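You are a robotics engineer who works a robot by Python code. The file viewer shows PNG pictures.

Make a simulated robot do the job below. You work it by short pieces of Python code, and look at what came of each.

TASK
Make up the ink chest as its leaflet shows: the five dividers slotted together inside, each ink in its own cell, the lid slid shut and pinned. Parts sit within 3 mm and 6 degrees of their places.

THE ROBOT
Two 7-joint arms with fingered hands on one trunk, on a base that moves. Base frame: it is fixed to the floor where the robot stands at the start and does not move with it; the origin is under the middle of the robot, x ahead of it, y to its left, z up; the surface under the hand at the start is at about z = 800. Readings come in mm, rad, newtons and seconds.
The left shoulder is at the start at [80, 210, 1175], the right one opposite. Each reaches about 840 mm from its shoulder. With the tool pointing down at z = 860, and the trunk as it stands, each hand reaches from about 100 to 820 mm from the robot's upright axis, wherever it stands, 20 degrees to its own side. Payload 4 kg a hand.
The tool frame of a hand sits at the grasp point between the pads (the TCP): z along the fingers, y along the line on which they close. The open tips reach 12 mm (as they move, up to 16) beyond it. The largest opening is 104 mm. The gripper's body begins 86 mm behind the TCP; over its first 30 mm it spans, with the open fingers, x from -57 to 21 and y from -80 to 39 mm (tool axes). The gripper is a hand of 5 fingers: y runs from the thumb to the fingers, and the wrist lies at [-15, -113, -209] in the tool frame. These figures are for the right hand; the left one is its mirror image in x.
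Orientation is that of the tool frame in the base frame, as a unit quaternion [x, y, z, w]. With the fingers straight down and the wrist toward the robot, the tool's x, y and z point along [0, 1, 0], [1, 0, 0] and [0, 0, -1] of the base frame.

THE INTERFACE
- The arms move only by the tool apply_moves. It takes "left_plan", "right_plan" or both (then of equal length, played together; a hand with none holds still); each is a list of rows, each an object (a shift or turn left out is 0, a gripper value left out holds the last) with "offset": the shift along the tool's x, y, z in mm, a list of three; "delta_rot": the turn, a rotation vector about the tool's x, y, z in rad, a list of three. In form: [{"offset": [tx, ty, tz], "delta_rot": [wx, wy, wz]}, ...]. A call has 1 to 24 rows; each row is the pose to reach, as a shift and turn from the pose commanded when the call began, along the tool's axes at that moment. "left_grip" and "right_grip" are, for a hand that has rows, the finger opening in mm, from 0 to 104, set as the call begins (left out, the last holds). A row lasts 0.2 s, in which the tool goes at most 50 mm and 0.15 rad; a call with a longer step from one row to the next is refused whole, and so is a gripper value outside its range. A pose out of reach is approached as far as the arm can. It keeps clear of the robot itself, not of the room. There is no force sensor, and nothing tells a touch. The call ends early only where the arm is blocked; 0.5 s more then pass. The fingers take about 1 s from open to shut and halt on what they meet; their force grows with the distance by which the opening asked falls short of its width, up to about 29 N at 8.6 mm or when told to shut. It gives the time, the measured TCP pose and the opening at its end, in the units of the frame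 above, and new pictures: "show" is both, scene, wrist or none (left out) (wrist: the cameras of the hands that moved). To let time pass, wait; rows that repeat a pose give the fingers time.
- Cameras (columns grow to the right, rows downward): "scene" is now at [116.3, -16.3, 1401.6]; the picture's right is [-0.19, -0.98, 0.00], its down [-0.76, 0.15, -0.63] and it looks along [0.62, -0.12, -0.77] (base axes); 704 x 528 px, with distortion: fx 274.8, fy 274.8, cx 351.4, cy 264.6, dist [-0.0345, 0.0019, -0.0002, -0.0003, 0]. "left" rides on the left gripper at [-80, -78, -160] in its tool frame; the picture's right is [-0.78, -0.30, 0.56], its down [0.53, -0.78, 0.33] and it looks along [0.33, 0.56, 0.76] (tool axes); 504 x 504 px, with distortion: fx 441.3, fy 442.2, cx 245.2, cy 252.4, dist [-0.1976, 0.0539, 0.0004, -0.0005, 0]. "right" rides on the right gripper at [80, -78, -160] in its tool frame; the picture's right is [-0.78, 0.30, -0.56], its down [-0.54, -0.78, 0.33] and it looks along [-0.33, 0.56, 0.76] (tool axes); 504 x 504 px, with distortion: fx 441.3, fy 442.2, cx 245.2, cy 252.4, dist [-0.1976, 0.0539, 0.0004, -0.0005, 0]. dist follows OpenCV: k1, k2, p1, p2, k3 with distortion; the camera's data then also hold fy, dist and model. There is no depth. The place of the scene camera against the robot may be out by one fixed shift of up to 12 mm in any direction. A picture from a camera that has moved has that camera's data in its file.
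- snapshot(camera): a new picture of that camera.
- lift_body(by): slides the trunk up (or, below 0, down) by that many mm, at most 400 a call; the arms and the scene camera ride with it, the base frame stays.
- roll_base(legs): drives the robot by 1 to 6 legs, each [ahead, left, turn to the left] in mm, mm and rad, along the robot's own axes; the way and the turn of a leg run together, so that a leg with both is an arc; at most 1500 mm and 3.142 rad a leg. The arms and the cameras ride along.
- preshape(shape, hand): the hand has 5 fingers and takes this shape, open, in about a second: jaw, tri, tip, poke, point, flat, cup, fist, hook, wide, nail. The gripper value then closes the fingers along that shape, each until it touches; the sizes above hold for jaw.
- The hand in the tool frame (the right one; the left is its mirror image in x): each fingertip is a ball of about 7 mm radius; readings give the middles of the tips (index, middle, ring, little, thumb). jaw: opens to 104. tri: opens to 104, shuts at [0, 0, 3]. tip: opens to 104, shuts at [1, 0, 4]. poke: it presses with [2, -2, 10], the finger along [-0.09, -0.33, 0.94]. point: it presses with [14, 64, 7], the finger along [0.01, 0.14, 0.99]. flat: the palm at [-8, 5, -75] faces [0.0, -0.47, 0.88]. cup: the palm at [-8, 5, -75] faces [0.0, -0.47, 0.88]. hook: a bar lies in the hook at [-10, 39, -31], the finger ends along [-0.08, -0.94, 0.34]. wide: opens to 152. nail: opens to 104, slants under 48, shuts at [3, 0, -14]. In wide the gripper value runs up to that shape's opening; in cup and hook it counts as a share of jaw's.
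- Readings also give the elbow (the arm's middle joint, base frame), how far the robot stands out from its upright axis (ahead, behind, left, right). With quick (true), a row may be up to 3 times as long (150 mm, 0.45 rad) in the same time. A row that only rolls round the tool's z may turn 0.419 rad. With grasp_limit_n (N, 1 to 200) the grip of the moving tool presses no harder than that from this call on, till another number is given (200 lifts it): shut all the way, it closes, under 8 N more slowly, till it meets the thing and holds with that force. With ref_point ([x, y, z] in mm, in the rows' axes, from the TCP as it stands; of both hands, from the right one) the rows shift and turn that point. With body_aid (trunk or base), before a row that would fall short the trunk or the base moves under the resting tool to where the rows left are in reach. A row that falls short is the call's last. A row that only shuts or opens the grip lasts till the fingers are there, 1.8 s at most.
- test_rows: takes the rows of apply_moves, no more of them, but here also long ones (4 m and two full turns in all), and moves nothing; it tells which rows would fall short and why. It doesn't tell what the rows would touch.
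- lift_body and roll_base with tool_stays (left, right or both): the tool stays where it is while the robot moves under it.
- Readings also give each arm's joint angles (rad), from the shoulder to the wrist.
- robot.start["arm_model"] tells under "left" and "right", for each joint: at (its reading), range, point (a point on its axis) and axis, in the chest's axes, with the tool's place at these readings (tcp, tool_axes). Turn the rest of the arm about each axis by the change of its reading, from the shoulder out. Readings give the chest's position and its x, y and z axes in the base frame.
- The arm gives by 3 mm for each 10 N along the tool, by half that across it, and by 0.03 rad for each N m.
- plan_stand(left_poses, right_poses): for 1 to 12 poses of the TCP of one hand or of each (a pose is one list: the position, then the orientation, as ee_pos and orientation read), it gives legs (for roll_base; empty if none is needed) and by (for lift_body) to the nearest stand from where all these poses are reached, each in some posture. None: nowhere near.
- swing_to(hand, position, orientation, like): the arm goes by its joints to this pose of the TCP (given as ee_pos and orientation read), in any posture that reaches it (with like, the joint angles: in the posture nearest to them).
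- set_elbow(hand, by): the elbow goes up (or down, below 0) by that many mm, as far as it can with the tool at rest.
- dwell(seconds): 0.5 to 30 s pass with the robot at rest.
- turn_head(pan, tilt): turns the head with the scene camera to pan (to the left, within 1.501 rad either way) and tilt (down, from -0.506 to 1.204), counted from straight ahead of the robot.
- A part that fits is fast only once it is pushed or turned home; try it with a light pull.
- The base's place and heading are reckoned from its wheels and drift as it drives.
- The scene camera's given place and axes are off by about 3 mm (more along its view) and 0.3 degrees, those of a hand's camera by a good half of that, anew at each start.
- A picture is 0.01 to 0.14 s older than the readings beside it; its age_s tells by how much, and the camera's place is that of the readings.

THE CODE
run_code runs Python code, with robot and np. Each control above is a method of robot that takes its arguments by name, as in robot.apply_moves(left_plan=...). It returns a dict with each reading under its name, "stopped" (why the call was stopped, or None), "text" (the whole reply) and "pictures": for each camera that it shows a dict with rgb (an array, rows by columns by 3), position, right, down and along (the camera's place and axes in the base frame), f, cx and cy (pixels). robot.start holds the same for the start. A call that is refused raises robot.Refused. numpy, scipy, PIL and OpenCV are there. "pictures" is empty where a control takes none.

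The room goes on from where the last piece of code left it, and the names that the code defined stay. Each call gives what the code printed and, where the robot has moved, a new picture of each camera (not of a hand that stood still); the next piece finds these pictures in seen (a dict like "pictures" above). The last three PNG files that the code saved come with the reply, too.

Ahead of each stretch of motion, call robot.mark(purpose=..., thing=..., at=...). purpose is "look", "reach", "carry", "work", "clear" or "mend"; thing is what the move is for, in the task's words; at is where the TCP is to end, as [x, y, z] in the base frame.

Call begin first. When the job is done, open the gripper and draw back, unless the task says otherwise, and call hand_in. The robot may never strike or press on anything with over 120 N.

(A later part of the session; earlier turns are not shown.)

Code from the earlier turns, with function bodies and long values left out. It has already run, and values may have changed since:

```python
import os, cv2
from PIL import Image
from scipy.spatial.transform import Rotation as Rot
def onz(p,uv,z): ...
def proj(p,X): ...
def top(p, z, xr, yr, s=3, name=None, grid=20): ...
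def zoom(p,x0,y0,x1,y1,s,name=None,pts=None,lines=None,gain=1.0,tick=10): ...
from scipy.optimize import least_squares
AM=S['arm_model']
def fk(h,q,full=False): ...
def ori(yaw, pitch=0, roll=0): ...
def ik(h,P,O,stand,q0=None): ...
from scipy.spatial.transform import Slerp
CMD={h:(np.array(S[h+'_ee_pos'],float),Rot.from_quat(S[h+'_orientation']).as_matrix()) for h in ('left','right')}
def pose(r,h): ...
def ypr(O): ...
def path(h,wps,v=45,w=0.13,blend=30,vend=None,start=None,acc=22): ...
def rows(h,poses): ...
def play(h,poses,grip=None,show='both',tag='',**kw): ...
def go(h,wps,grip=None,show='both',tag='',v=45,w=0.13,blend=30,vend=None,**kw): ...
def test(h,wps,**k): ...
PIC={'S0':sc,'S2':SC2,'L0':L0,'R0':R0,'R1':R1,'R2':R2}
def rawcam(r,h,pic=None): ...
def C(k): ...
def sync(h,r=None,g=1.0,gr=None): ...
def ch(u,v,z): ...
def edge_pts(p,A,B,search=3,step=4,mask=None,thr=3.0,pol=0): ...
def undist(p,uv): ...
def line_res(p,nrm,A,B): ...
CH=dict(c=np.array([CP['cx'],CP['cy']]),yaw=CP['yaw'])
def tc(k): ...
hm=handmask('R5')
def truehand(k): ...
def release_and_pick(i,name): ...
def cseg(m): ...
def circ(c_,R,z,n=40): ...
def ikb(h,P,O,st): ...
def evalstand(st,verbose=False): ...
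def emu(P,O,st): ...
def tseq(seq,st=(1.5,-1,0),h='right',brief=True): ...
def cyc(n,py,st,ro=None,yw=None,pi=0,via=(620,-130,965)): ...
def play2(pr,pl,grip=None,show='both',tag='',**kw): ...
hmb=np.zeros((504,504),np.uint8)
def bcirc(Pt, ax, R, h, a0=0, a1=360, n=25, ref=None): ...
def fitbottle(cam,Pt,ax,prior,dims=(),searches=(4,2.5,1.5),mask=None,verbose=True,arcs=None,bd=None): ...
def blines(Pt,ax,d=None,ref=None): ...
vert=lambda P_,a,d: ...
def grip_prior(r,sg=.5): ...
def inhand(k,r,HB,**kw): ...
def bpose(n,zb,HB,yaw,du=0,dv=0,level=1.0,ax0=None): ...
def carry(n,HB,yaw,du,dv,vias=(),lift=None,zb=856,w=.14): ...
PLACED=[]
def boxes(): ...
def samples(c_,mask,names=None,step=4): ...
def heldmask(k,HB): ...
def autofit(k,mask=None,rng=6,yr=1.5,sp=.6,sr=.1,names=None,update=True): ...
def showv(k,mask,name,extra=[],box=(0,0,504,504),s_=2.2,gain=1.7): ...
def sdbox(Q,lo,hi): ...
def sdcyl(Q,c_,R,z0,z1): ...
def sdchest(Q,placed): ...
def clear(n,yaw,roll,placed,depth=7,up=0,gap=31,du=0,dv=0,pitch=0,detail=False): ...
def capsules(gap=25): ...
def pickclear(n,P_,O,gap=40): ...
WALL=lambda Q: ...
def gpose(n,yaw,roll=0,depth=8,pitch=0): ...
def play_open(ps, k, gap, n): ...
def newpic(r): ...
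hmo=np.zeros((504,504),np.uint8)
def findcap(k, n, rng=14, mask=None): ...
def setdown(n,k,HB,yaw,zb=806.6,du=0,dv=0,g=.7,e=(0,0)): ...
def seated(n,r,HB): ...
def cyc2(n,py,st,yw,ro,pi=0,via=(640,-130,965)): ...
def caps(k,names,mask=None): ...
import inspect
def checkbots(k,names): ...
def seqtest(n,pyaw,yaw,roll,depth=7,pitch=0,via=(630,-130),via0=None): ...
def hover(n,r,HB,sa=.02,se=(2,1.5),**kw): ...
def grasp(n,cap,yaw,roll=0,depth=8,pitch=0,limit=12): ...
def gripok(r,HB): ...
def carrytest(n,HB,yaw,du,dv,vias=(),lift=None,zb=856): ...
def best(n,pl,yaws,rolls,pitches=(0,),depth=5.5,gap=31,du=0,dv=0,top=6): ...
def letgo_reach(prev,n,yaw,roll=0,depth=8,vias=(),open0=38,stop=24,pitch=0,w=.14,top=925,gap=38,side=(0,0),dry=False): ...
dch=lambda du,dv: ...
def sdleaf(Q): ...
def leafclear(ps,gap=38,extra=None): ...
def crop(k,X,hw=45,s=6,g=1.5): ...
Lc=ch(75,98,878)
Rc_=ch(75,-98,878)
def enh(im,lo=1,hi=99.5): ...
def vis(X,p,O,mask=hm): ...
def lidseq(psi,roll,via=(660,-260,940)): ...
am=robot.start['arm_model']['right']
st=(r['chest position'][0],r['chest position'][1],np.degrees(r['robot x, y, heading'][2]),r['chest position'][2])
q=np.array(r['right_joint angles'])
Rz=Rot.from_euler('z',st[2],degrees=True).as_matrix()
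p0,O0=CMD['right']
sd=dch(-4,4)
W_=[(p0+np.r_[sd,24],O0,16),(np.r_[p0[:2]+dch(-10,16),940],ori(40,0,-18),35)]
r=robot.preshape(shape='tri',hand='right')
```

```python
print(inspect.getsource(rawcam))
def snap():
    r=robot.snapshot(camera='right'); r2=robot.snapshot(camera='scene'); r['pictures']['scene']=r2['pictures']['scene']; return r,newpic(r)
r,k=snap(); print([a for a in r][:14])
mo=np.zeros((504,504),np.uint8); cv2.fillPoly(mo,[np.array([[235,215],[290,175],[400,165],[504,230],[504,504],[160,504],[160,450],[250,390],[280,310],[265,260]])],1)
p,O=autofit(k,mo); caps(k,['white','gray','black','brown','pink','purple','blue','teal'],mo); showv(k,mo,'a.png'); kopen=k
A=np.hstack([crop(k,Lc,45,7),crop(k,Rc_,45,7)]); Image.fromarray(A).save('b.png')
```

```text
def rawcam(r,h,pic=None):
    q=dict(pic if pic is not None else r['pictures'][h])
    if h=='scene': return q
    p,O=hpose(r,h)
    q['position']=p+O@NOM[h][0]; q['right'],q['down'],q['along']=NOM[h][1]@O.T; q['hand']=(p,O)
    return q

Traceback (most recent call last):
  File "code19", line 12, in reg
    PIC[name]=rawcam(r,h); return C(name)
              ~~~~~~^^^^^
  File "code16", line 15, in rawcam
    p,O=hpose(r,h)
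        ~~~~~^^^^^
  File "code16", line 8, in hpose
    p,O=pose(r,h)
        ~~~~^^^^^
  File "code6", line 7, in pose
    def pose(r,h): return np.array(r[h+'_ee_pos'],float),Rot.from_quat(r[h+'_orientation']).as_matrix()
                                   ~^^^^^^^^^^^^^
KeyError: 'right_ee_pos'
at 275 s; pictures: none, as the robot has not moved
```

```python
def snap(r0):
    r=dict(r0); r['pictures']={'right':robot.snapshot(camera='right')['pictures']['right'],'scene':robot.snapshot(camera='scene')['pictures']['scene']}
    return r,newpic(r)
r,k=snap(r); print(PIC[k]['position'],r['pictures']['right']['position'])
mo=np.zeros((504,504),np.uint8); cv2.fillPoly(mo,[np.array([[235,215],[290,175],[400,165],[504,230],[504,504],[160,504],[160,450],[250,390],[280,310],[265,260]])],1)
p,O=autofit(k,mo); caps(k,['white','gray','black','brown','pink','purple','blue','teal'],mo); showv(k,mo,'a.png'); kopen=k
A=np.hstack([crop(k,Lc,45,7),crop(k,Rc_,45,7)]); Image.fromarray(A).save('b.png')
```

```text
[ 369.22 -457.07 1067.14] [ 370.4 -456.3 1067.7]
R73 score 12.1 (next 9.9) n 405 med|e| 0.29 dp [-0.02  0.    0.01 -0.03 -0.02 -0.03] chest moved [ 0.31 -0.61 -0.22]
{'white': [-2.1, -0.1, np.float64(0.2)], 'gray': [0.0, 0.1, np.float64(0.15)], 'black': [-1.3, 0.3, np.float64(0.14)], 'brown': [1.3, -0.4, np.float64(0.11)], 'pink': [0.5, 0.7, np.float64(0.12)], 'purple': [0.1, -0.6, np.float64(0.1)], 'blue': [-0.3, -1.8, np.float64(0.12)], 'teal': [-0.3, -1.2, np.float64(0.09)]}
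at 277 s; pictures: a.png, b.png
```

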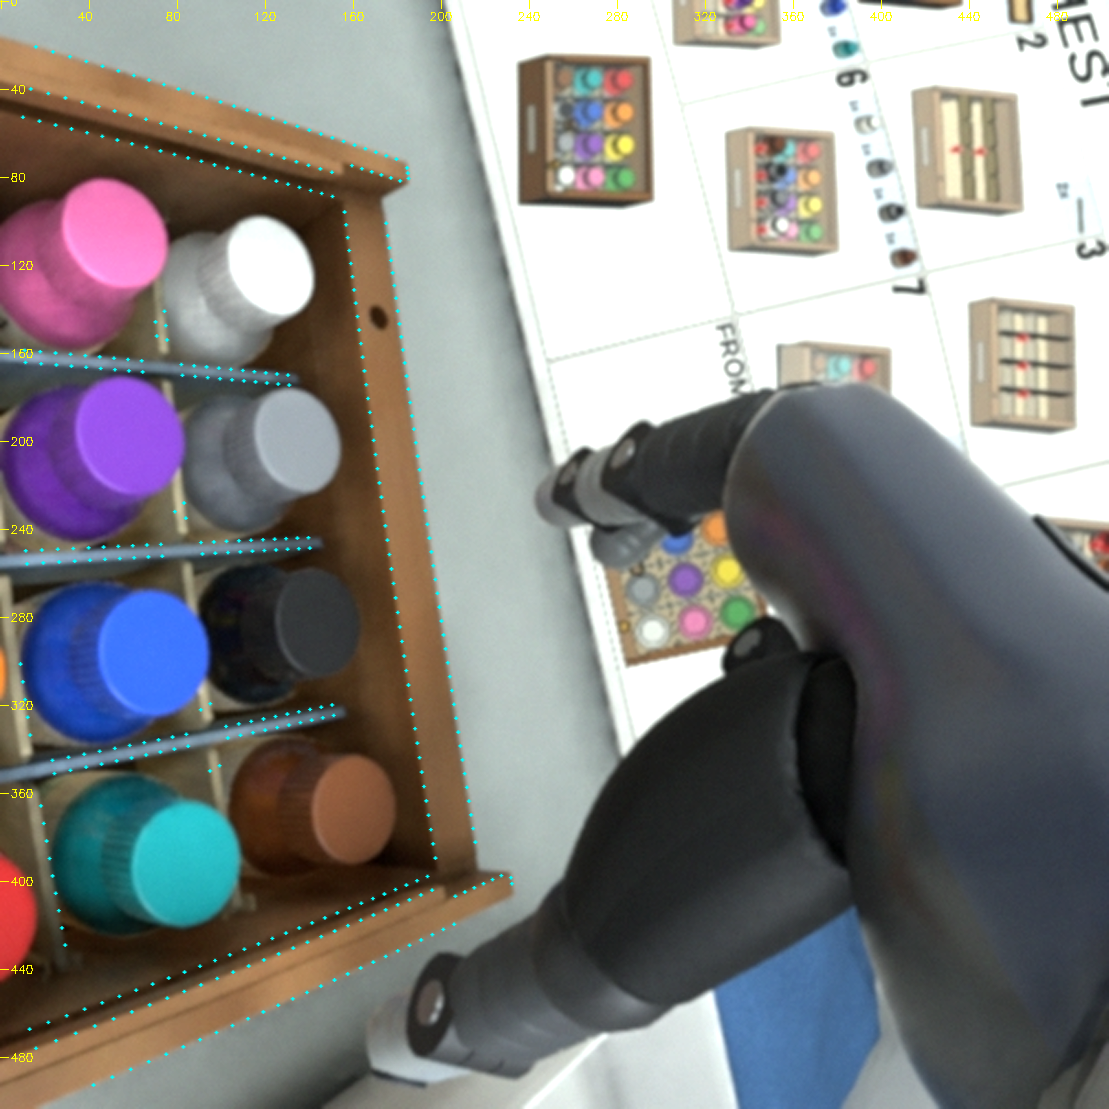

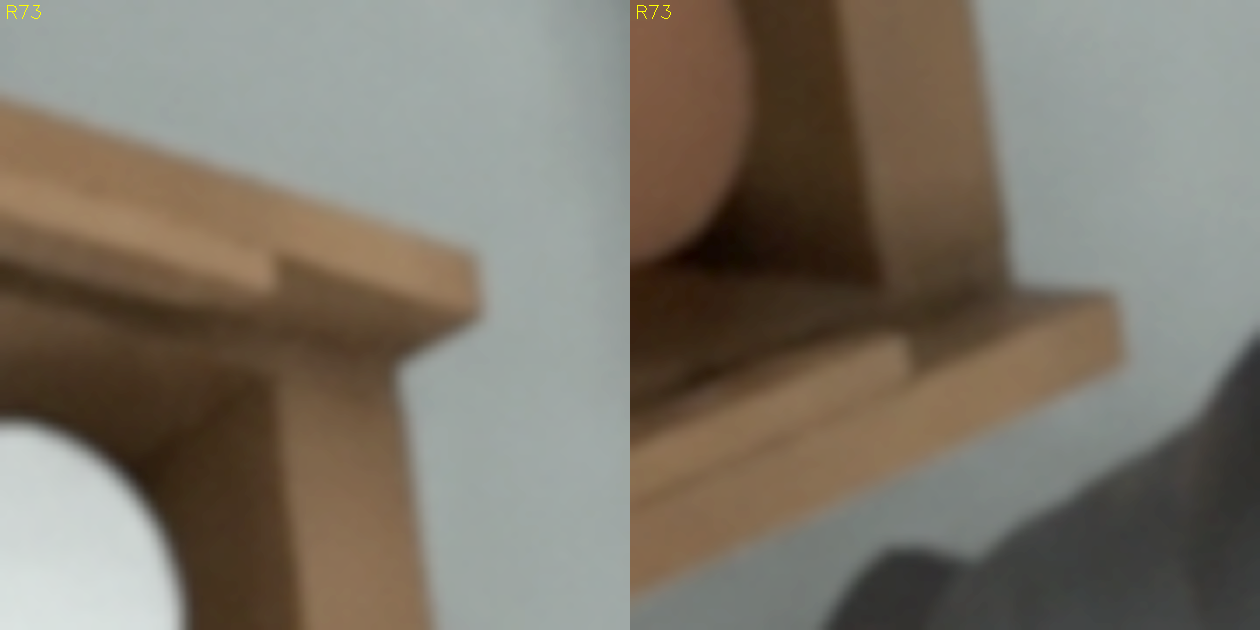

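```python
PSI=-128; RL=12
KN=np.array([648.6,-61.7,839.7]); Og=ori(178.2+PSI,0,RL)
Gk=KN-[0,0,7.2]-Og@[-.5,1.2,3.3]
p0,O0=CMD['right']; s_=Slerp([0,1],Rot.from_matrix([O0,Og]))
W_=[(np.r_[(p0[:2]*.6+Gk[:2]*.4),940],s_(.45).as_matrix()),(np.r_[Gk[:2]+[-2,-10],905],Og),(Gk+[0,0,25],Og,25)]
ps=path('right',W_,blend=[80,25]); print(len(ps),robot.test_rows(right_plan=rows('right',[x[:2] for x in ps]+[(Gk,Og)]))['text'].split('\n')[0],leafclear(ps,104))
robot.mark(purpose='reach',thing='lid',at=Gk.tolist())
r=play('right',ps,grip=36,tag='reach lid'); k=newpic(r); print(r['right_fingertips'])
zoom(C(k),120,230,330,440,4.5,'a.png',lines=[circ(KN,8,839.7,25),circ(KN,8,824,25)],gain=1.5,tick=20)
```

```text
13 every row is in reach 115.97062916196472
t=282.1 right pos [648.3 -62.1 860.7] ypr [50.51 -0.02 11.95] err [ 0.32  0.65 -0.13] gap 37.1 stopped None
[[8.1, 25.6, 3.9], [-9.3, 25.1, 2.8], [-24.7, -6.6, -56.4], [-36.3, -7.5, -61.6], [0.2, -25.9, 3.2]]
at 282 s; pictures: scene, right, a.png
```

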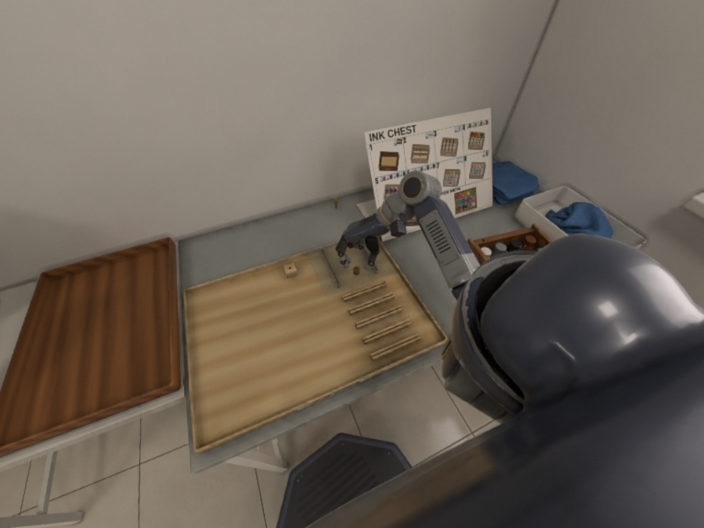

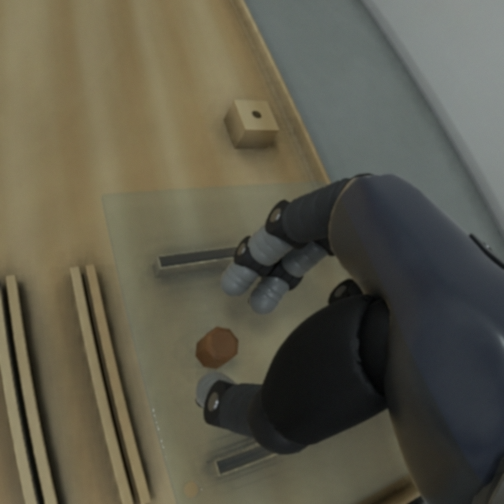

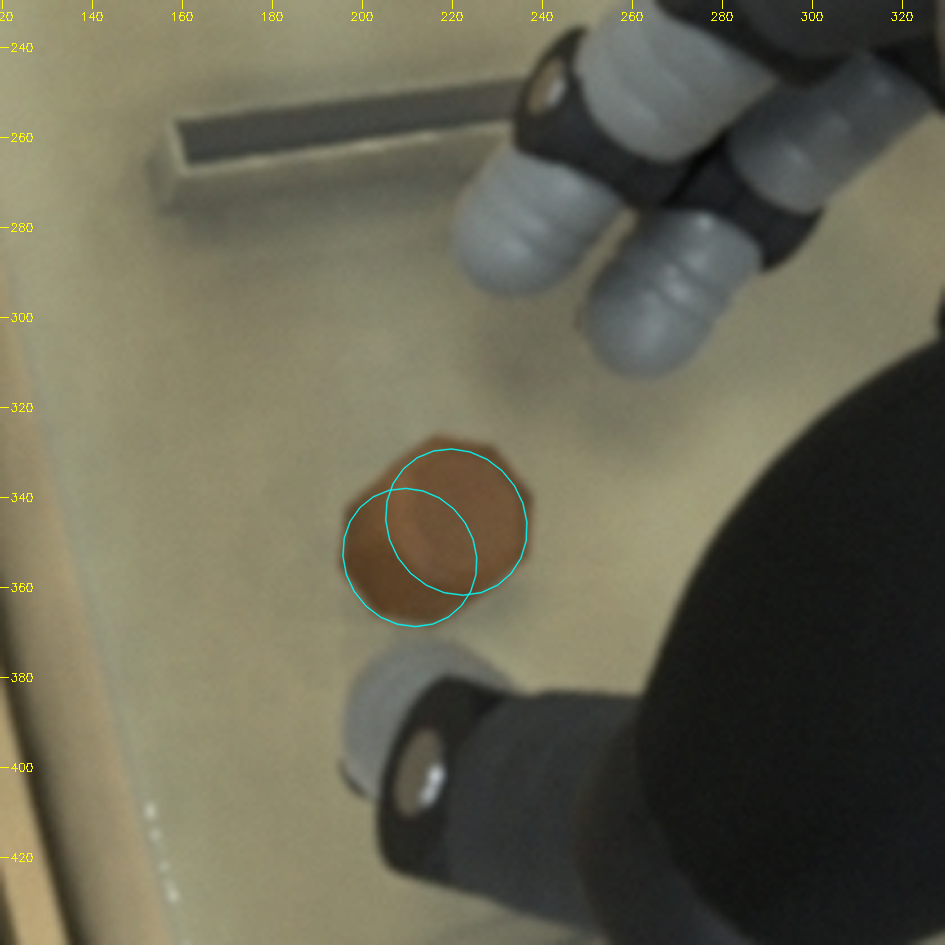

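```python
kl0=k
def chroma(im,s=1.2):
    f=np.log(cv2.GaussianBlur(im.astype(np.float32),(0,0),s)+4); return f[...,0]-f[...,1], f[...,1]-f[...,2], f.mean(2)
a,b,l=chroma(PIC[k]['rgb'])
def nz(x,lo,hi): return np.clip((x-lo)/(hi-lo)*255,0,255).astype(np.uint8)
Image.fromarray(cv2.resize(np.hstack([nz(a,-.05,.2),nz(b,0,.5)]),None,fx=1.5,fy=1.5)).save('a.png')
im=top(C(k),824,(595,790),(-175,50),s=5,grid=10); Image.fromarray(enh(im,25,99.)).save('b.png')
```

```text
at 282 s; pictures: a.png, b.png
```

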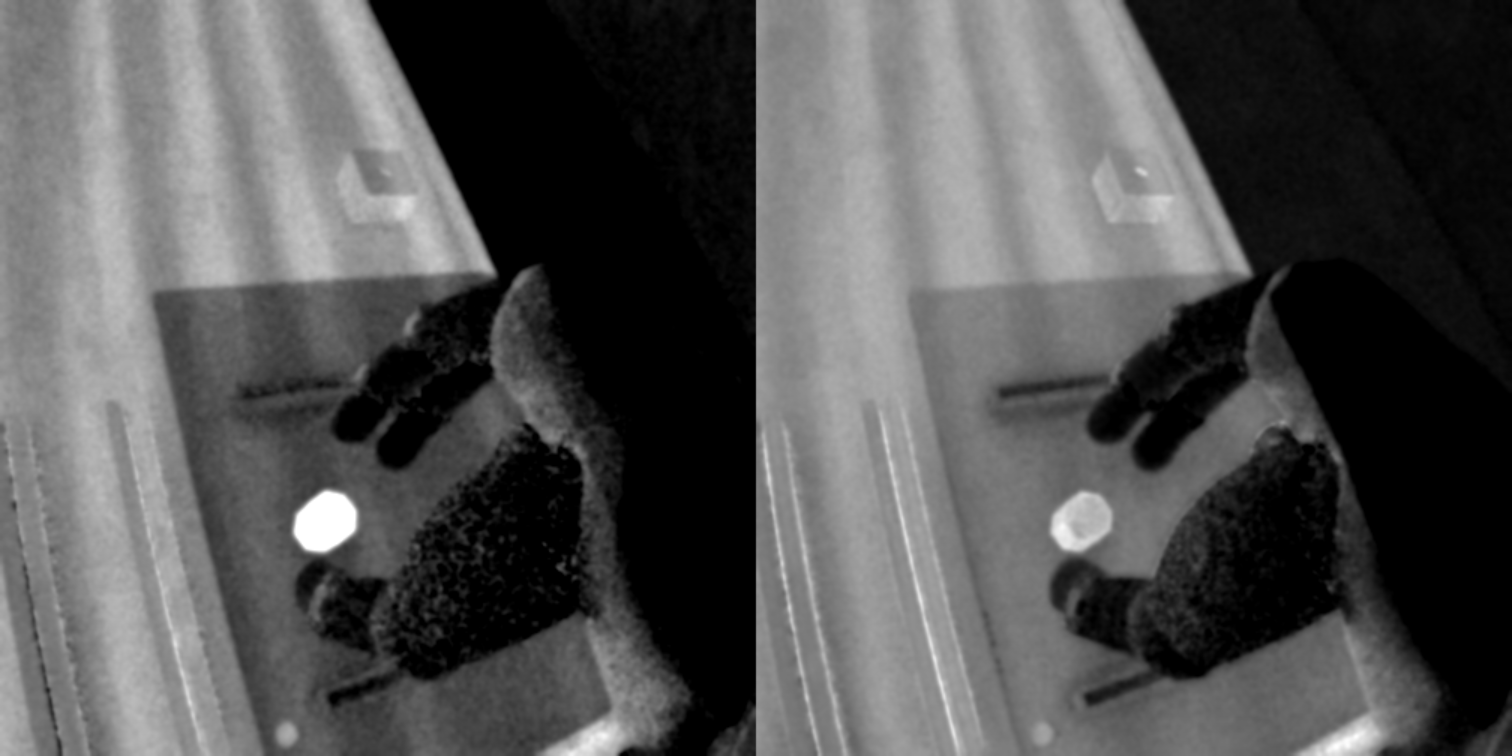

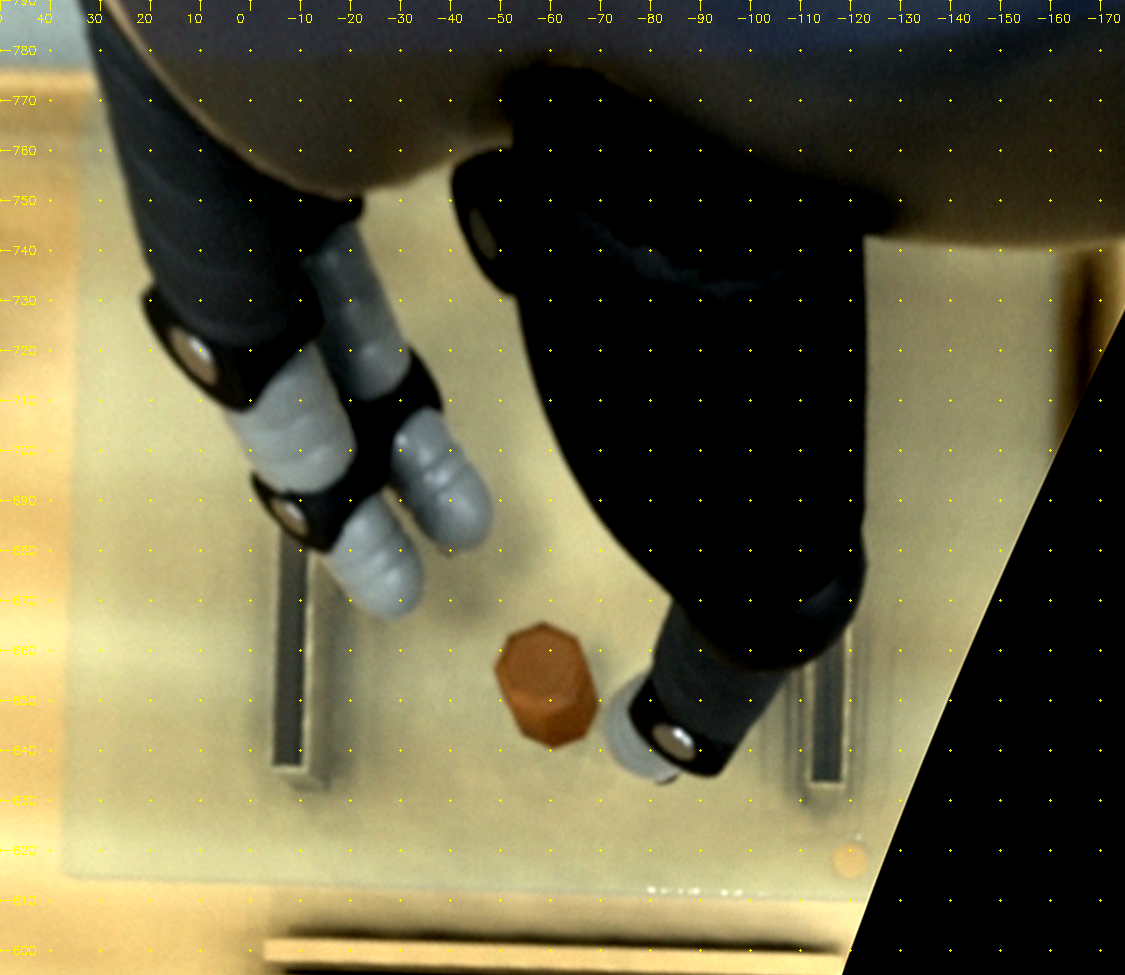

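```python
LD=dict(At=37.5,Al=122.,W=98.1,t=3.,R=8.6,H=16.,ha=29.7,hb=60.2,hr=3.4)
def lidR(yaw): return Rot.from_euler('z',yaw,degrees=True).as_matrix()
def lidsegs(P_,Rm,d,cam):
    # silhouette edges of the plate; lid frame: a to the trailing edge, b left (as installed), z up, origin at the knob's foot
    cl=Rm.T@(cam['position']-P_); S={}
    for n,A,B,face in (('trail',(d['At'],-d['W']),(d['At'],d['W']),cl[0]>d['At']),('lead',(-d['Al'],-d['W']),(-d['Al'],d['W']),cl[0]<-d['Al']),
                       ('right',(d['At'],-d['W']),(-d['Al'],-d['W']),cl[1]<-d['W']),('left',(d['At'],d['W']),(-d['Al'],d['W']),cl[1]>d['W'])):
        z=-d['t'] if face else 0; S[n]=(P_+Rm@np.r_[A,z],P_+Rm@np.r_[B,z])
    return S
def knobpts(P_,Rm,d,z): 
    an=np.radians(np.arange(9)*45); return P_+np.c_[d['R']*np.cos(an),d['R']*np.sin(an),np.full(9,z)]@Rm.T
def lidlines(P_,Rm,d,cam,col=(0,255,255)):
    an=np.linspace(0,2*np.pi,17)
    return [(np.array(v),col) for v in lidsegs(P_,Rm,d,cam).values()]+[(knobpts(P_,Rm,d,0),col),(knobpts(P_,Rm,d,d['H']),col),(P_+np.c_[d['ha']+d['hr']*np.cos(an),d['hb']+d['hr']*np.sin(an),0*an]@Rm.T,col)]
def feat(im):
    f=np.log(im.astype(np.float32)+4); return np.dstack([f[...,0]-f[...,1],.5*(f[...,1]-f[...,2]),.35*f.mean(2)])
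def tint_edges(cam,A,B,F,mask=None,search=3,L=14,thr=.012,ts=(0,1)):
    # edge points from profiles averaged over L px along the line
    T=np.linspace(ts[0],ts[1],400); X=A+T[:,None]*(B-A); dd=(X-cam['position'])@cam['along']; u=proj(cam,X)
    nr_=np.hypot((X-cam['position'])@cam['right'],(X-cam['position'])@cam['down'])/np.maximum(dd,1e-3)
    h,w=F.shape[:2]; ok=(dd>20)&(nr_<(1.0 if w==504 else 1.6))&(u[:,0]>search+3)&(u[:,0]<w-search-4)&(u[:,1]>search+3)&(u[:,1]<h-search-4)
    if mask is not None: ok&=mask[np.clip(u[:,1].astype(int),0,h-1),np.clip(u[:,0].astype(int),0,w-1)]==0
    tg=np.gradient(u,axis=0); sl=np.linalg.norm(tg,axis=1); tg/=sl[:,None]+1e-9; nr=np.c_[-tg[:,1],tg[:,0]]; s=np.arange(-search-3,search+3.01,.25); out=[]; cur=[]; acc=0
    for i in range(len(T)):
        if not ok[i]: cur=[]; acc=0; continue
        cur.append(i); acc+=sl[i]
        if acc<L: continue
        g=(u[cur][:,None]+s[None,:,None]*nr[cur][:,None]).astype(np.float32); pr=cv2.remap(F,g[...,0],g[...,1],cv2.INTER_LINEAR).mean(0)
        cs=np.vstack([np.zeros(F.shape[2]),np.cumsum(pr,0)]); m=np.linalg.norm((cs[20:]-cs[10:-10])-(cs[10:-10]-cs[:-20]),axis=1)/10; ss=s[10:len(m)+10]-.125
        j=np.argmax(m)
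        if 1<j<len(m)-2 and m[j]>thr:
            lo,hi=max(0,j-4),min(len(m),j+5); wv=np.clip(m[lo:hi]-.75*m[j],0,None); c=cur[len(cur)//2]; out.append(np.r_[u[c]+nr[c]*(wv@ss[lo:hi])/wv.sum(),m[j]])
        cur=[]; acc=0
    return np.array(out).reshape(-1,3)
hmt=np.zeros((504,504),np.uint8); cv2.fillPoly(hmt,[np.array([[215,275],[235,235],[270,195],[345,170],[400,165],[504,230],[504,504],[415,504],[385,415],[300,460],[260,455],[195,425],[188,375],[215,365],[255,375],[285,320],[240,315]])],1)
PL=np.array([649.3,-60.8,824.]); YL=178.3
views={'R74':hmt,'R68':hmo,'R69':hmb,'R42':hmb,'R43':hmb,'RB':hmo,'R1':hm,'R29':hmb,'R30':hmb,'R12':hm,'R53':hmb}
print(k); T=[]
for q,mk in views.items():
    c_=C(q); F=feat(c_['rgb']); S=lidsegs(PL,lidR(YL),LD,c_); o=[]
    for n,(A,B) in S.items():
        e=tint_edges(c_,A,B,F[...,:1].copy()[...,[0,0]],mk,search=4,thr=.04,ts=(.03,.97))
        if len(e)>1:
            X=(onz(c_,e[:,:2],A[2])-PL)@lidR(YL); j=0 if n in('trail','lead') else 1; o.append('%s %.1f±%.1f(%d)'%(n,np.median(X[:,j]),1.48*np.median(np.abs(X[:,j]-np.median(X[:,j]))),len(e)))
    print(q,o)
zoom(C(k),90,160,420,504,3.2,'a.png',lines=lidlines(PL,lidR(YL),LD,C(k)),gain=1.5,tick=40)
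```

```text
R74
R74 ['trail 37.3±0.1(20)', 'right -97.7±0.1(14)', 'left 98.8±0.1(3)']
R68 ['trail 38.4±0.2(5)', 'lead -115.2±0.0(5)', 'right -97.5±0.2(9)']
R69 ['trail 38.5±0.0(4)', 'lead -112.8±0.2(3)', 'right -98.0±0.2(4)']
R42 ['trail 38.1±0.3(5)', 'lead -121.2±0.0(3)', 'left 99.6±0.2(9)']
R43 ['trail 36.6±0.2(5)', 'left 99.4±0.1(8)']
RB ['lead -122.8±0.1(9)', 'left 99.2±0.2(15)']
R1 ['trail 41.4±0.1(6)', 'lead -124.1±0.4(11)', 'left 99.3±0.4(7)']
R29 ['trail 38.2±0.4(4)', 'lead -120.6±0.3(8)', 'right -97.2±1.1(7)', 'left 100.7±0.2(8)']
R30 ['trail 39.2±0.4(5)', 'lead -117.6±0.2(4)', 'left 101.3±0.4(8)']
R12 ['trail 39.1±0.1(3)', 'lead -116.3±0.4(14)', 'right -97.1±0.3(8)']
R53 ['lead -125.5±0.0(4)']
at 282 s; pictures: a.png
```

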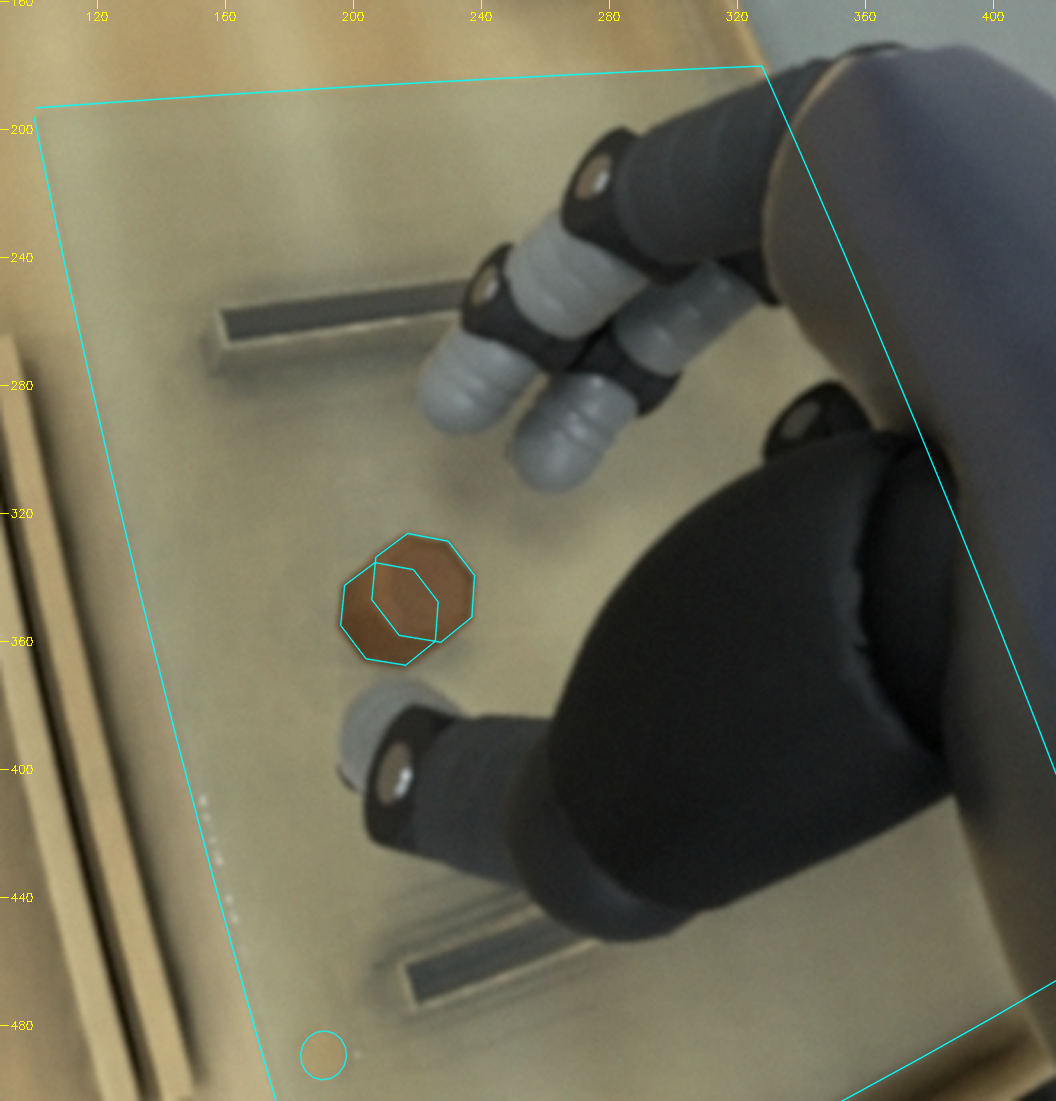

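```python
LD.update(W=98.25,Al=123.,At=37.4); PL=np.array([649.3,-61.0,824.])
Gk=PL+[0,0,9.2]-Og@[-.5,1.0,3.3]
sync('right',r,g=.6,gr=.4)
robot.mark(purpose='reach',thing='lid',at=Gk.tolist())
r=go('right',[(Gk,Og,14)],show=None)
ez=pose(r,'right')[0]-Gk; print(ez)
if abs(ez[2])<2.2 and np.linalg.norm(ez[:2])<3:
    r=play('right',[CMD['right']],grip=0,tag='grasp lid',grasp_limit_n=200); k=newpic(r); print(r['right_fingertips'])
    zoom(C(k),60,130,420,504,3,'a.png',lines=lidlines(PL,lidR(YL),LD,C(k)),gain=1.5,tick=40)
```

```text
t=283.0 right pos [649.6 -61.8 838.6] ypr [50.39  0.12 11.87] err [0.79 0.09 2.07] gap 36.9 stopped None
[0.79 0.09 2.07]
t=285.1 right pos [649.8 -61.7 838.3] ypr [50.24  0.14 11.77] err [0.99 0.19 1.77] gap 9.9 stopped None
[[5.7, 10.9, 3.4], [-6.1, 11.7, 3.0], [-24.7, -6.8, -60.4], [-35.7, -8.0, -67.3], [-0.9, -14.0, 2.0]]
at 285 s; pictures: scene, right, a.png
```

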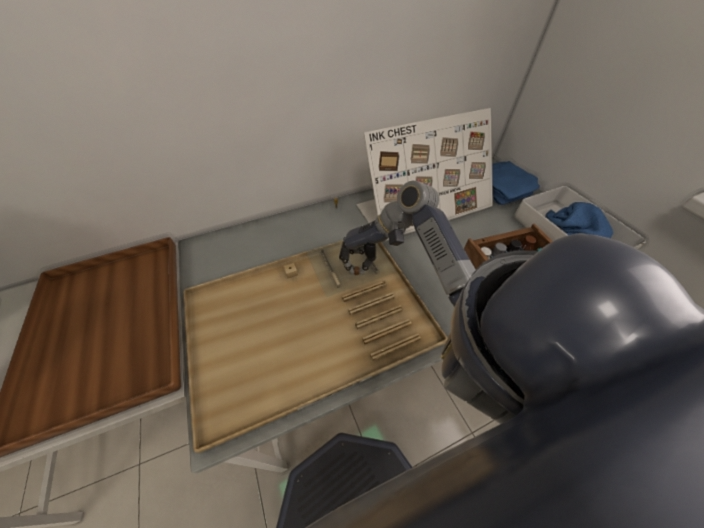

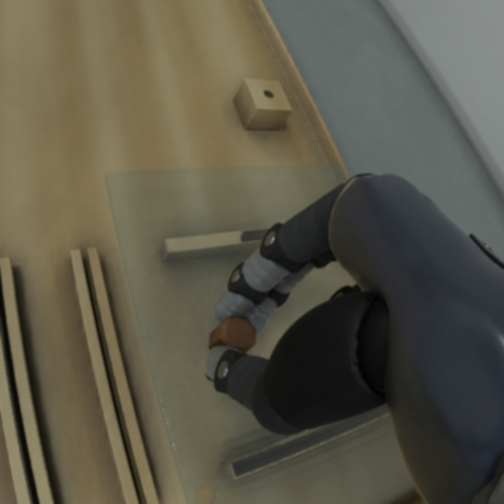

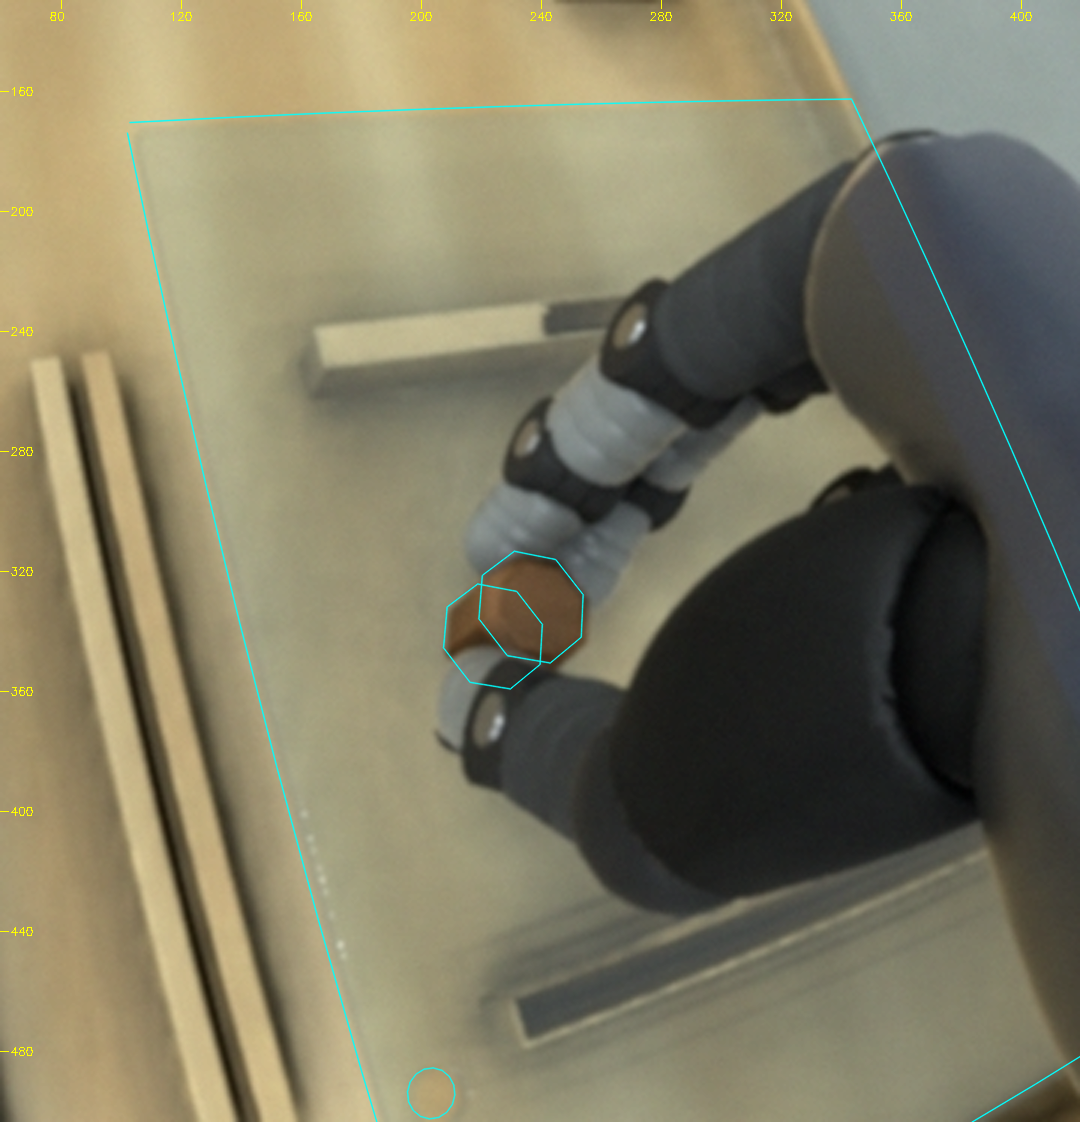

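```python
hmk=np.zeros((504,504),np.uint8); cv2.fillPoly(hmk,[np.array([[208,305],[225,270],[258,225],[325,187],[345,170],[400,168],[504,232],[504,504],[416,504],[384,412],[295,440],[262,434],[245,412],[208,396],[200,375],[203,345]])],1)
def hole_px(cam,F,P_,Rm,d,rad=5):
    an=np.linspace(0,2*np.pi,25)[:-1]; X=P_+np.c_[d['ha']+d['hr']*np.cos(an),d['hb']+d['hr']*np.sin(an),0*an-d['t']/2]@Rm.T; u=proj(cam,X); c0=u.mean(0)
    if not((c0>9).all() and (c0<495).all()): return None
    Fs=cv2.GaussianBlur(F,(0,0),.8); best=[]
    for dx in np.arange(-rad,rad+.1,.25):
        for dy in np.arange(-rad,rad+.1,.25):
            a=(c0+[dx,dy]+(u-c0)*.72).astype(np.float32)[None]; b=(c0+[dx,dy]+(u-c0)*1.28).astype(np.float32)[None]
            best.append((np.linalg.norm((cv2.remap(Fs,a[...,0],a[...,1],1,borderMode=1)-cv2.remap(Fs,b[...,0],b[...,1],1,borderMode=1))[0].mean(0)),dx,dy))
    b=max(best); return c0+b[1:],b[0]
def fitlid(k,HL,sp=.5,sr=2.,searches=(5,2.5),chan=(0,0),thr=.03,use=('trail','right','left'),mask=None,verbose=True,knob=True,hole=True,wf=None):
    cam=tc(k); F=feat(cam['rgb'])[...,list(chan)].copy(); mask=hmk if mask is None else mask; d=LD; piv=np.array([0,0,11.])
    def un(x):
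        Rm=HL[1]@Rot.from_rotvec(np.radians(x[3:])).as_matrix(); return HL[0]+HL[1]@(piv+x[:3])-Rm@piv,Rm
    x=np.zeros(6)
    for se in searches:
        P_,Rm=un(x); S=lidsegs(P_,Rm,d,cam); E=[]
        for n in use:
            e=tint_edges(cam,*S[n],F,mask,search=se,thr=thr,ts=(.02,.98))
            if len(e)>1: E.append((n,undist(cam,e[:,:2])))
        KE=[]
        if knob:
            Q=knobpts(P_,Rm,d,d['H'])
            for i in range(8):
                e=edge_pts(cam,Q[i]*.75+Q[i+1]*.25,Q[i]*.25+Q[i+1]*.75,search=min(se,2.5),step=3,thr=5)
                if len(e)>1: KE.append((i,undist(cam,e)))
        hp=hole_px(cam,F,P_,Rm,d,rad=se) if hole else None
        def f(x,parts=False):
            P_,Rm=un(x); S=lidsegs(P_,Rm,d,cam); R_=[line_res(cam,e,*S[n]) for n,e in E]; Q=knobpts(P_,Rm,d,d['H']); K_=[line_res(cam,e,Q[i],Q[i+1]) for i,e in KE]
            H_=[proj(cam,P_+Rm@[d['ha'],d['hb'],-d['t']/2])-hp[0]] if hp is not None and hp[1]>thr else []
            if parts: return R_,K_,H_
            rb=lambda e,s,n:np.sign(e)*np.sqrt(2*(np.sqrt(1+(e/s)**2)-1))*min(1,np.sqrt(n/len(e)))
            return np.concatenate([rb(e,.25,5) for e in R_]+[rb(e,.4,1) for e in K_]+[rb(e,.4,2) for e in H_]+[x/np.r_[[sp]*3,[sr]*3]])
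        o=least_squares(f,x); x=o.x
    R_,K_,H_=f(x,True)
    if verbose: print(k,'dx',x.round(2),'sd',np.sqrt(np.diag(np.linalg.inv(o.jac.T@o.jac))).round(2),[(n,len(e),round(float(np.median(e)),2),round(float(e.std()),2)) for (n,_),e in zip(E,R_)],'knob',[round(float(e.mean()),1) for e in K_],'hole',H_)
    return un(x)
def lidworld(k,HL):
    p,O=truehand(k); return p+O@HL[0],O@HL[1]
def lidshow(k,HL,name='a.png',box=(60,110,440,504),s=2.8,extra=[]):
    zoom(tc(k),*box,s,name,lines=lidlines(HL[0],HL[1],LD,tc(k))+extra,gain=1.5,tick=40)
p,O=truehand(k); HL=(O.T@(PL-p),O.T@lidR(YL))
HL0=fitlid(k,HL,sp=1.,sr=1.); Pw,Rw=lidworld(k,HL0); print(Pw,Rot.from_matrix(Rw).as_euler('ZYX',degrees=True)); print('knob top in tool',HL0[0]+HL0[1]@[0,0,16]); lidshow(k,HL0); kl1=k
print('tips in lid frame',((np.array(r['right_fingertips'])-HL0[0])@HL0[1]).round(1))
```

```text
R75 dx [-0.66  0.68 -0.03  0.46  0.16 -0.02] sd [0.12 0.13 0.36 0.2  0.22 0.09] [('trail', 22, 0.06, 0.18), ('right', 16, 0.03, 0.21)] knob [0.7, 1.1, 0.9, 0.1, 0.1, 0.8, 1.2, -0.0] hole [array([-0.87,  0.39])]
[649.97 -61.79 823.97] [178.28   0.16   0.46]
knob top in tool [ 0.27  0.12 -1.65]
tips in lid frame [[ -1.6 -12.4  12.3]
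 [-11.3  -5.9  10.2]
 [-24.5  28.4  68.1]
 [-33.3  36.9  72.5]
 [  8.4  11.3  12.1]]
at 285 s; pictures: a.png
```

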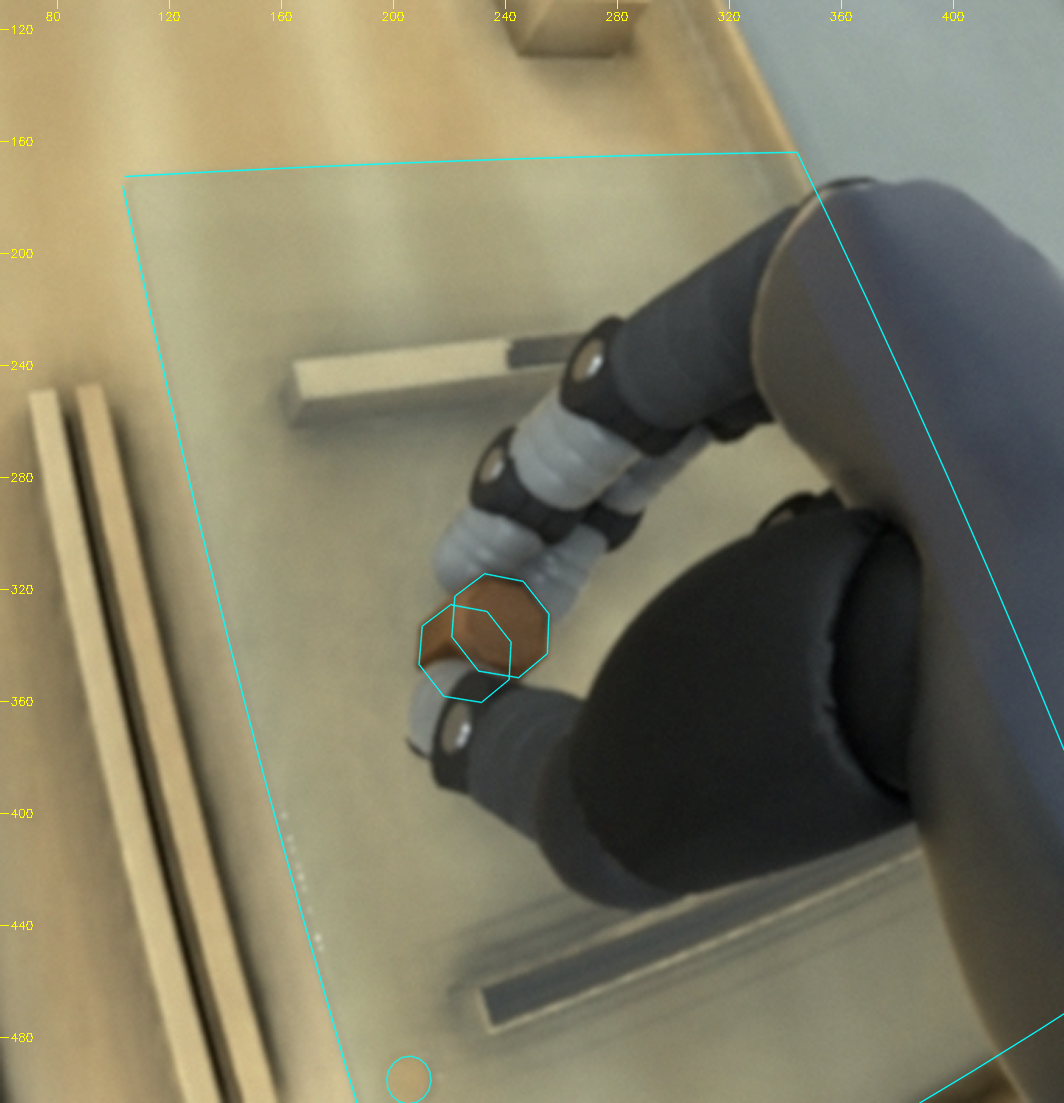

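```python
p0,O0=CMD['right']
robot.mark(purpose='carry',thing='lid',at=ch(192,0,889).tolist())
r=go('right',[(p0+[0,0,10],O0,5),(p0+[-3,0,32],O0,11)],blend=[1],tag='lift lid'); k=newpic(r); print(r['right_fingertips'])
HL=fitlid(k,HL0,sp=.7,sr=4,searches=(14,6,2.5)); Pw,Rw=lidworld(k,HL); print(Pw,Rot.from_matrix(Rw).as_euler('ZYX',degrees=True)); lidshow(k,HL)
```

```text
t=286.6 right pos [646.5 -62.1 870.2] ypr [50.39  0.04 12.09] err [ 0.69 -0.21  1.67] gap 9.6 stopped None
[[9.8, 9.3, 3.5], [-10.2, 12.0, 4.2], [-25.2, -5.8, -64.3], [-36.6, -5.3, -69.9], [0.3, -10.8, 2.1]]
R76 dx [-1.81 -0.95  0.14  0.22 -9.34 -0.65] sd [0.12 0.12 0.37 0.18 0.22 0.1 ] [('trail', 23, -0.02, 0.24), ('right', 14, 0.05, 0.14)] knob [0.9, 2.2, 0.4, 0.0, 0.6, 0.5, 0.3, 0.4] hole [array([-0.25,  0.99])]
[646.63 -61.25 856.15] [177.65  -9.51   0.7 ]
at 287 s; pictures: scene, right, a.png
```

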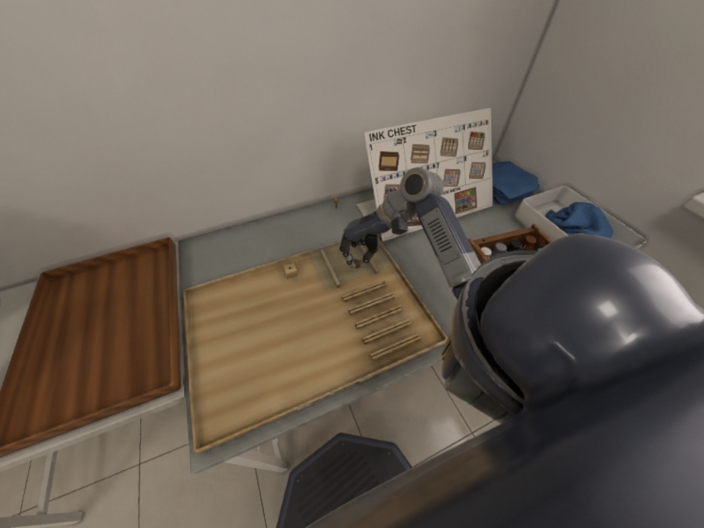

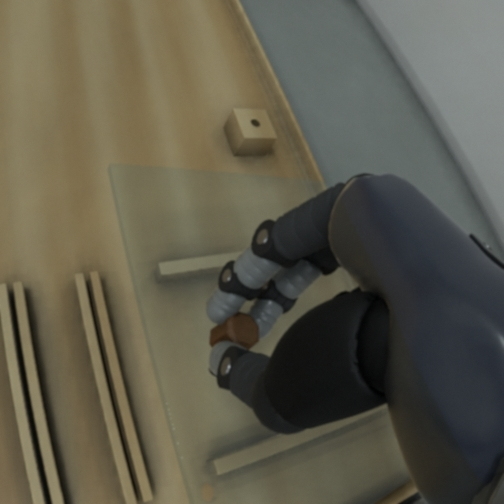

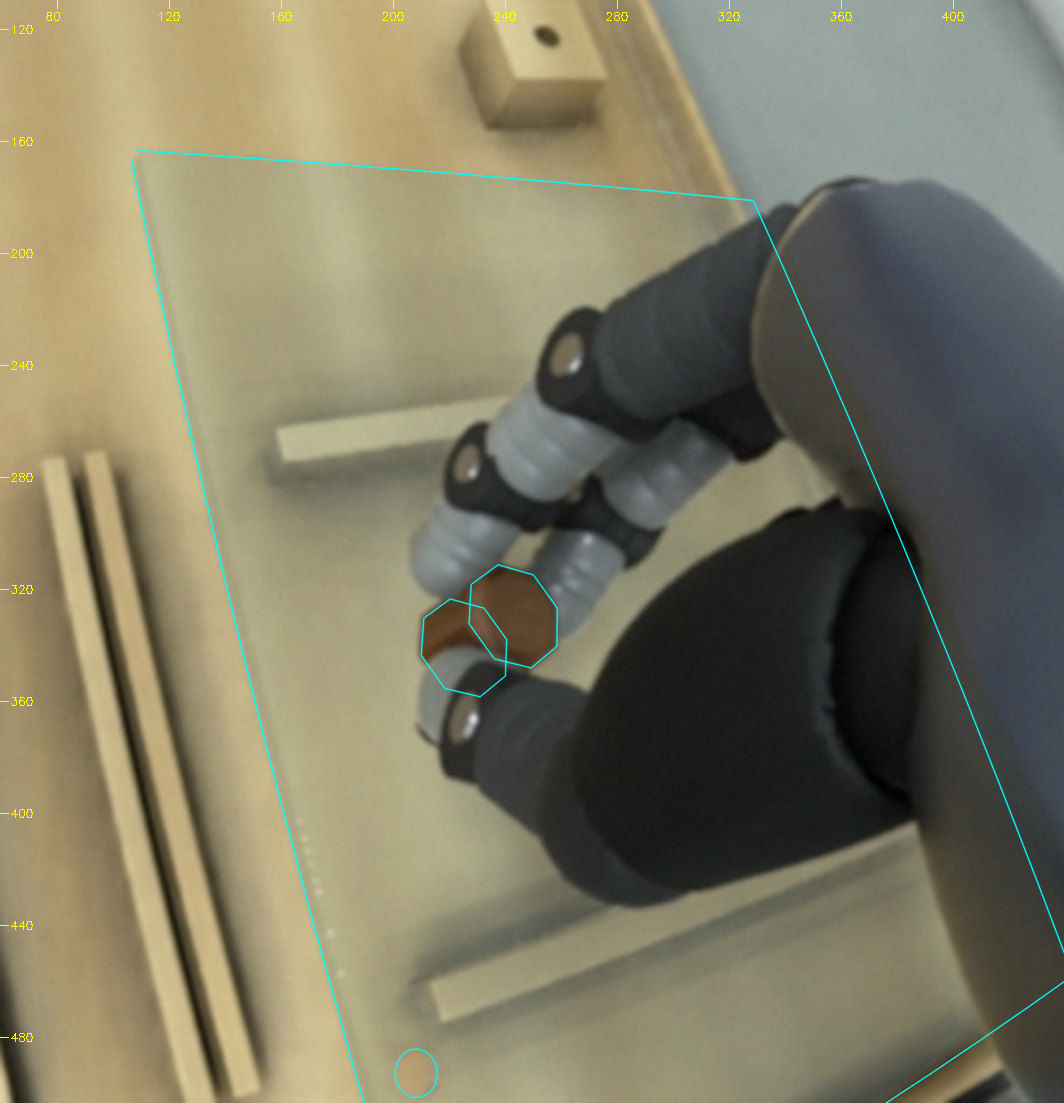

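```python
HL1=HL; kl2=k
r2,k=snap(r); HL=fitlid(k,HL1,sp=.7,sr=4,searches=(8,2.5)); Pw,Rw=lidworld(k,HL); print(Pw,Rot.from_matrix(Rw).as_euler('ZYX',degrees=True))
A=[cv2.resize(PIC[q]['rgb'][250:410,180:320],None,fx=3.5,fy=3.5,interpolation=cv2.INTER_CUBIC) for q in (kl1,kl2,k)]
Image.fromarray(np.clip(np.hstack(A)*1.6,0,255).astype(np.uint8)).save('a.png')
print('tips in lid frame',((np.array(r['right_fingertips'])-HL[0])@HL[1]).round(1)[[0,1,4]])
```

```text
R77 dx [-0.29 -0.13 -0.53 -0.26 -0.22  0.14] sd [0.09 0.12 0.16 0.1  0.16 0.06] [('trail', 23, 0.0, 0.18), ('right', 14, -0.01, 0.17), ('left', 2, -0.02, 0.01)] knob [1.0, 2.2, 0.5, 0.3, 0.9, 0.6, 0.4, 0.2] hole [array([-0.75,  0.69])]
[646.79 -61.09 855.58] [177.79  -9.73   0.42]
tips in lid frame [[  5.  -12.5  12.7]
 [-12.6  -2.9  10.7]
 [  9.4   9.2  11.1]]
at 287 s; pictures: a.png
```

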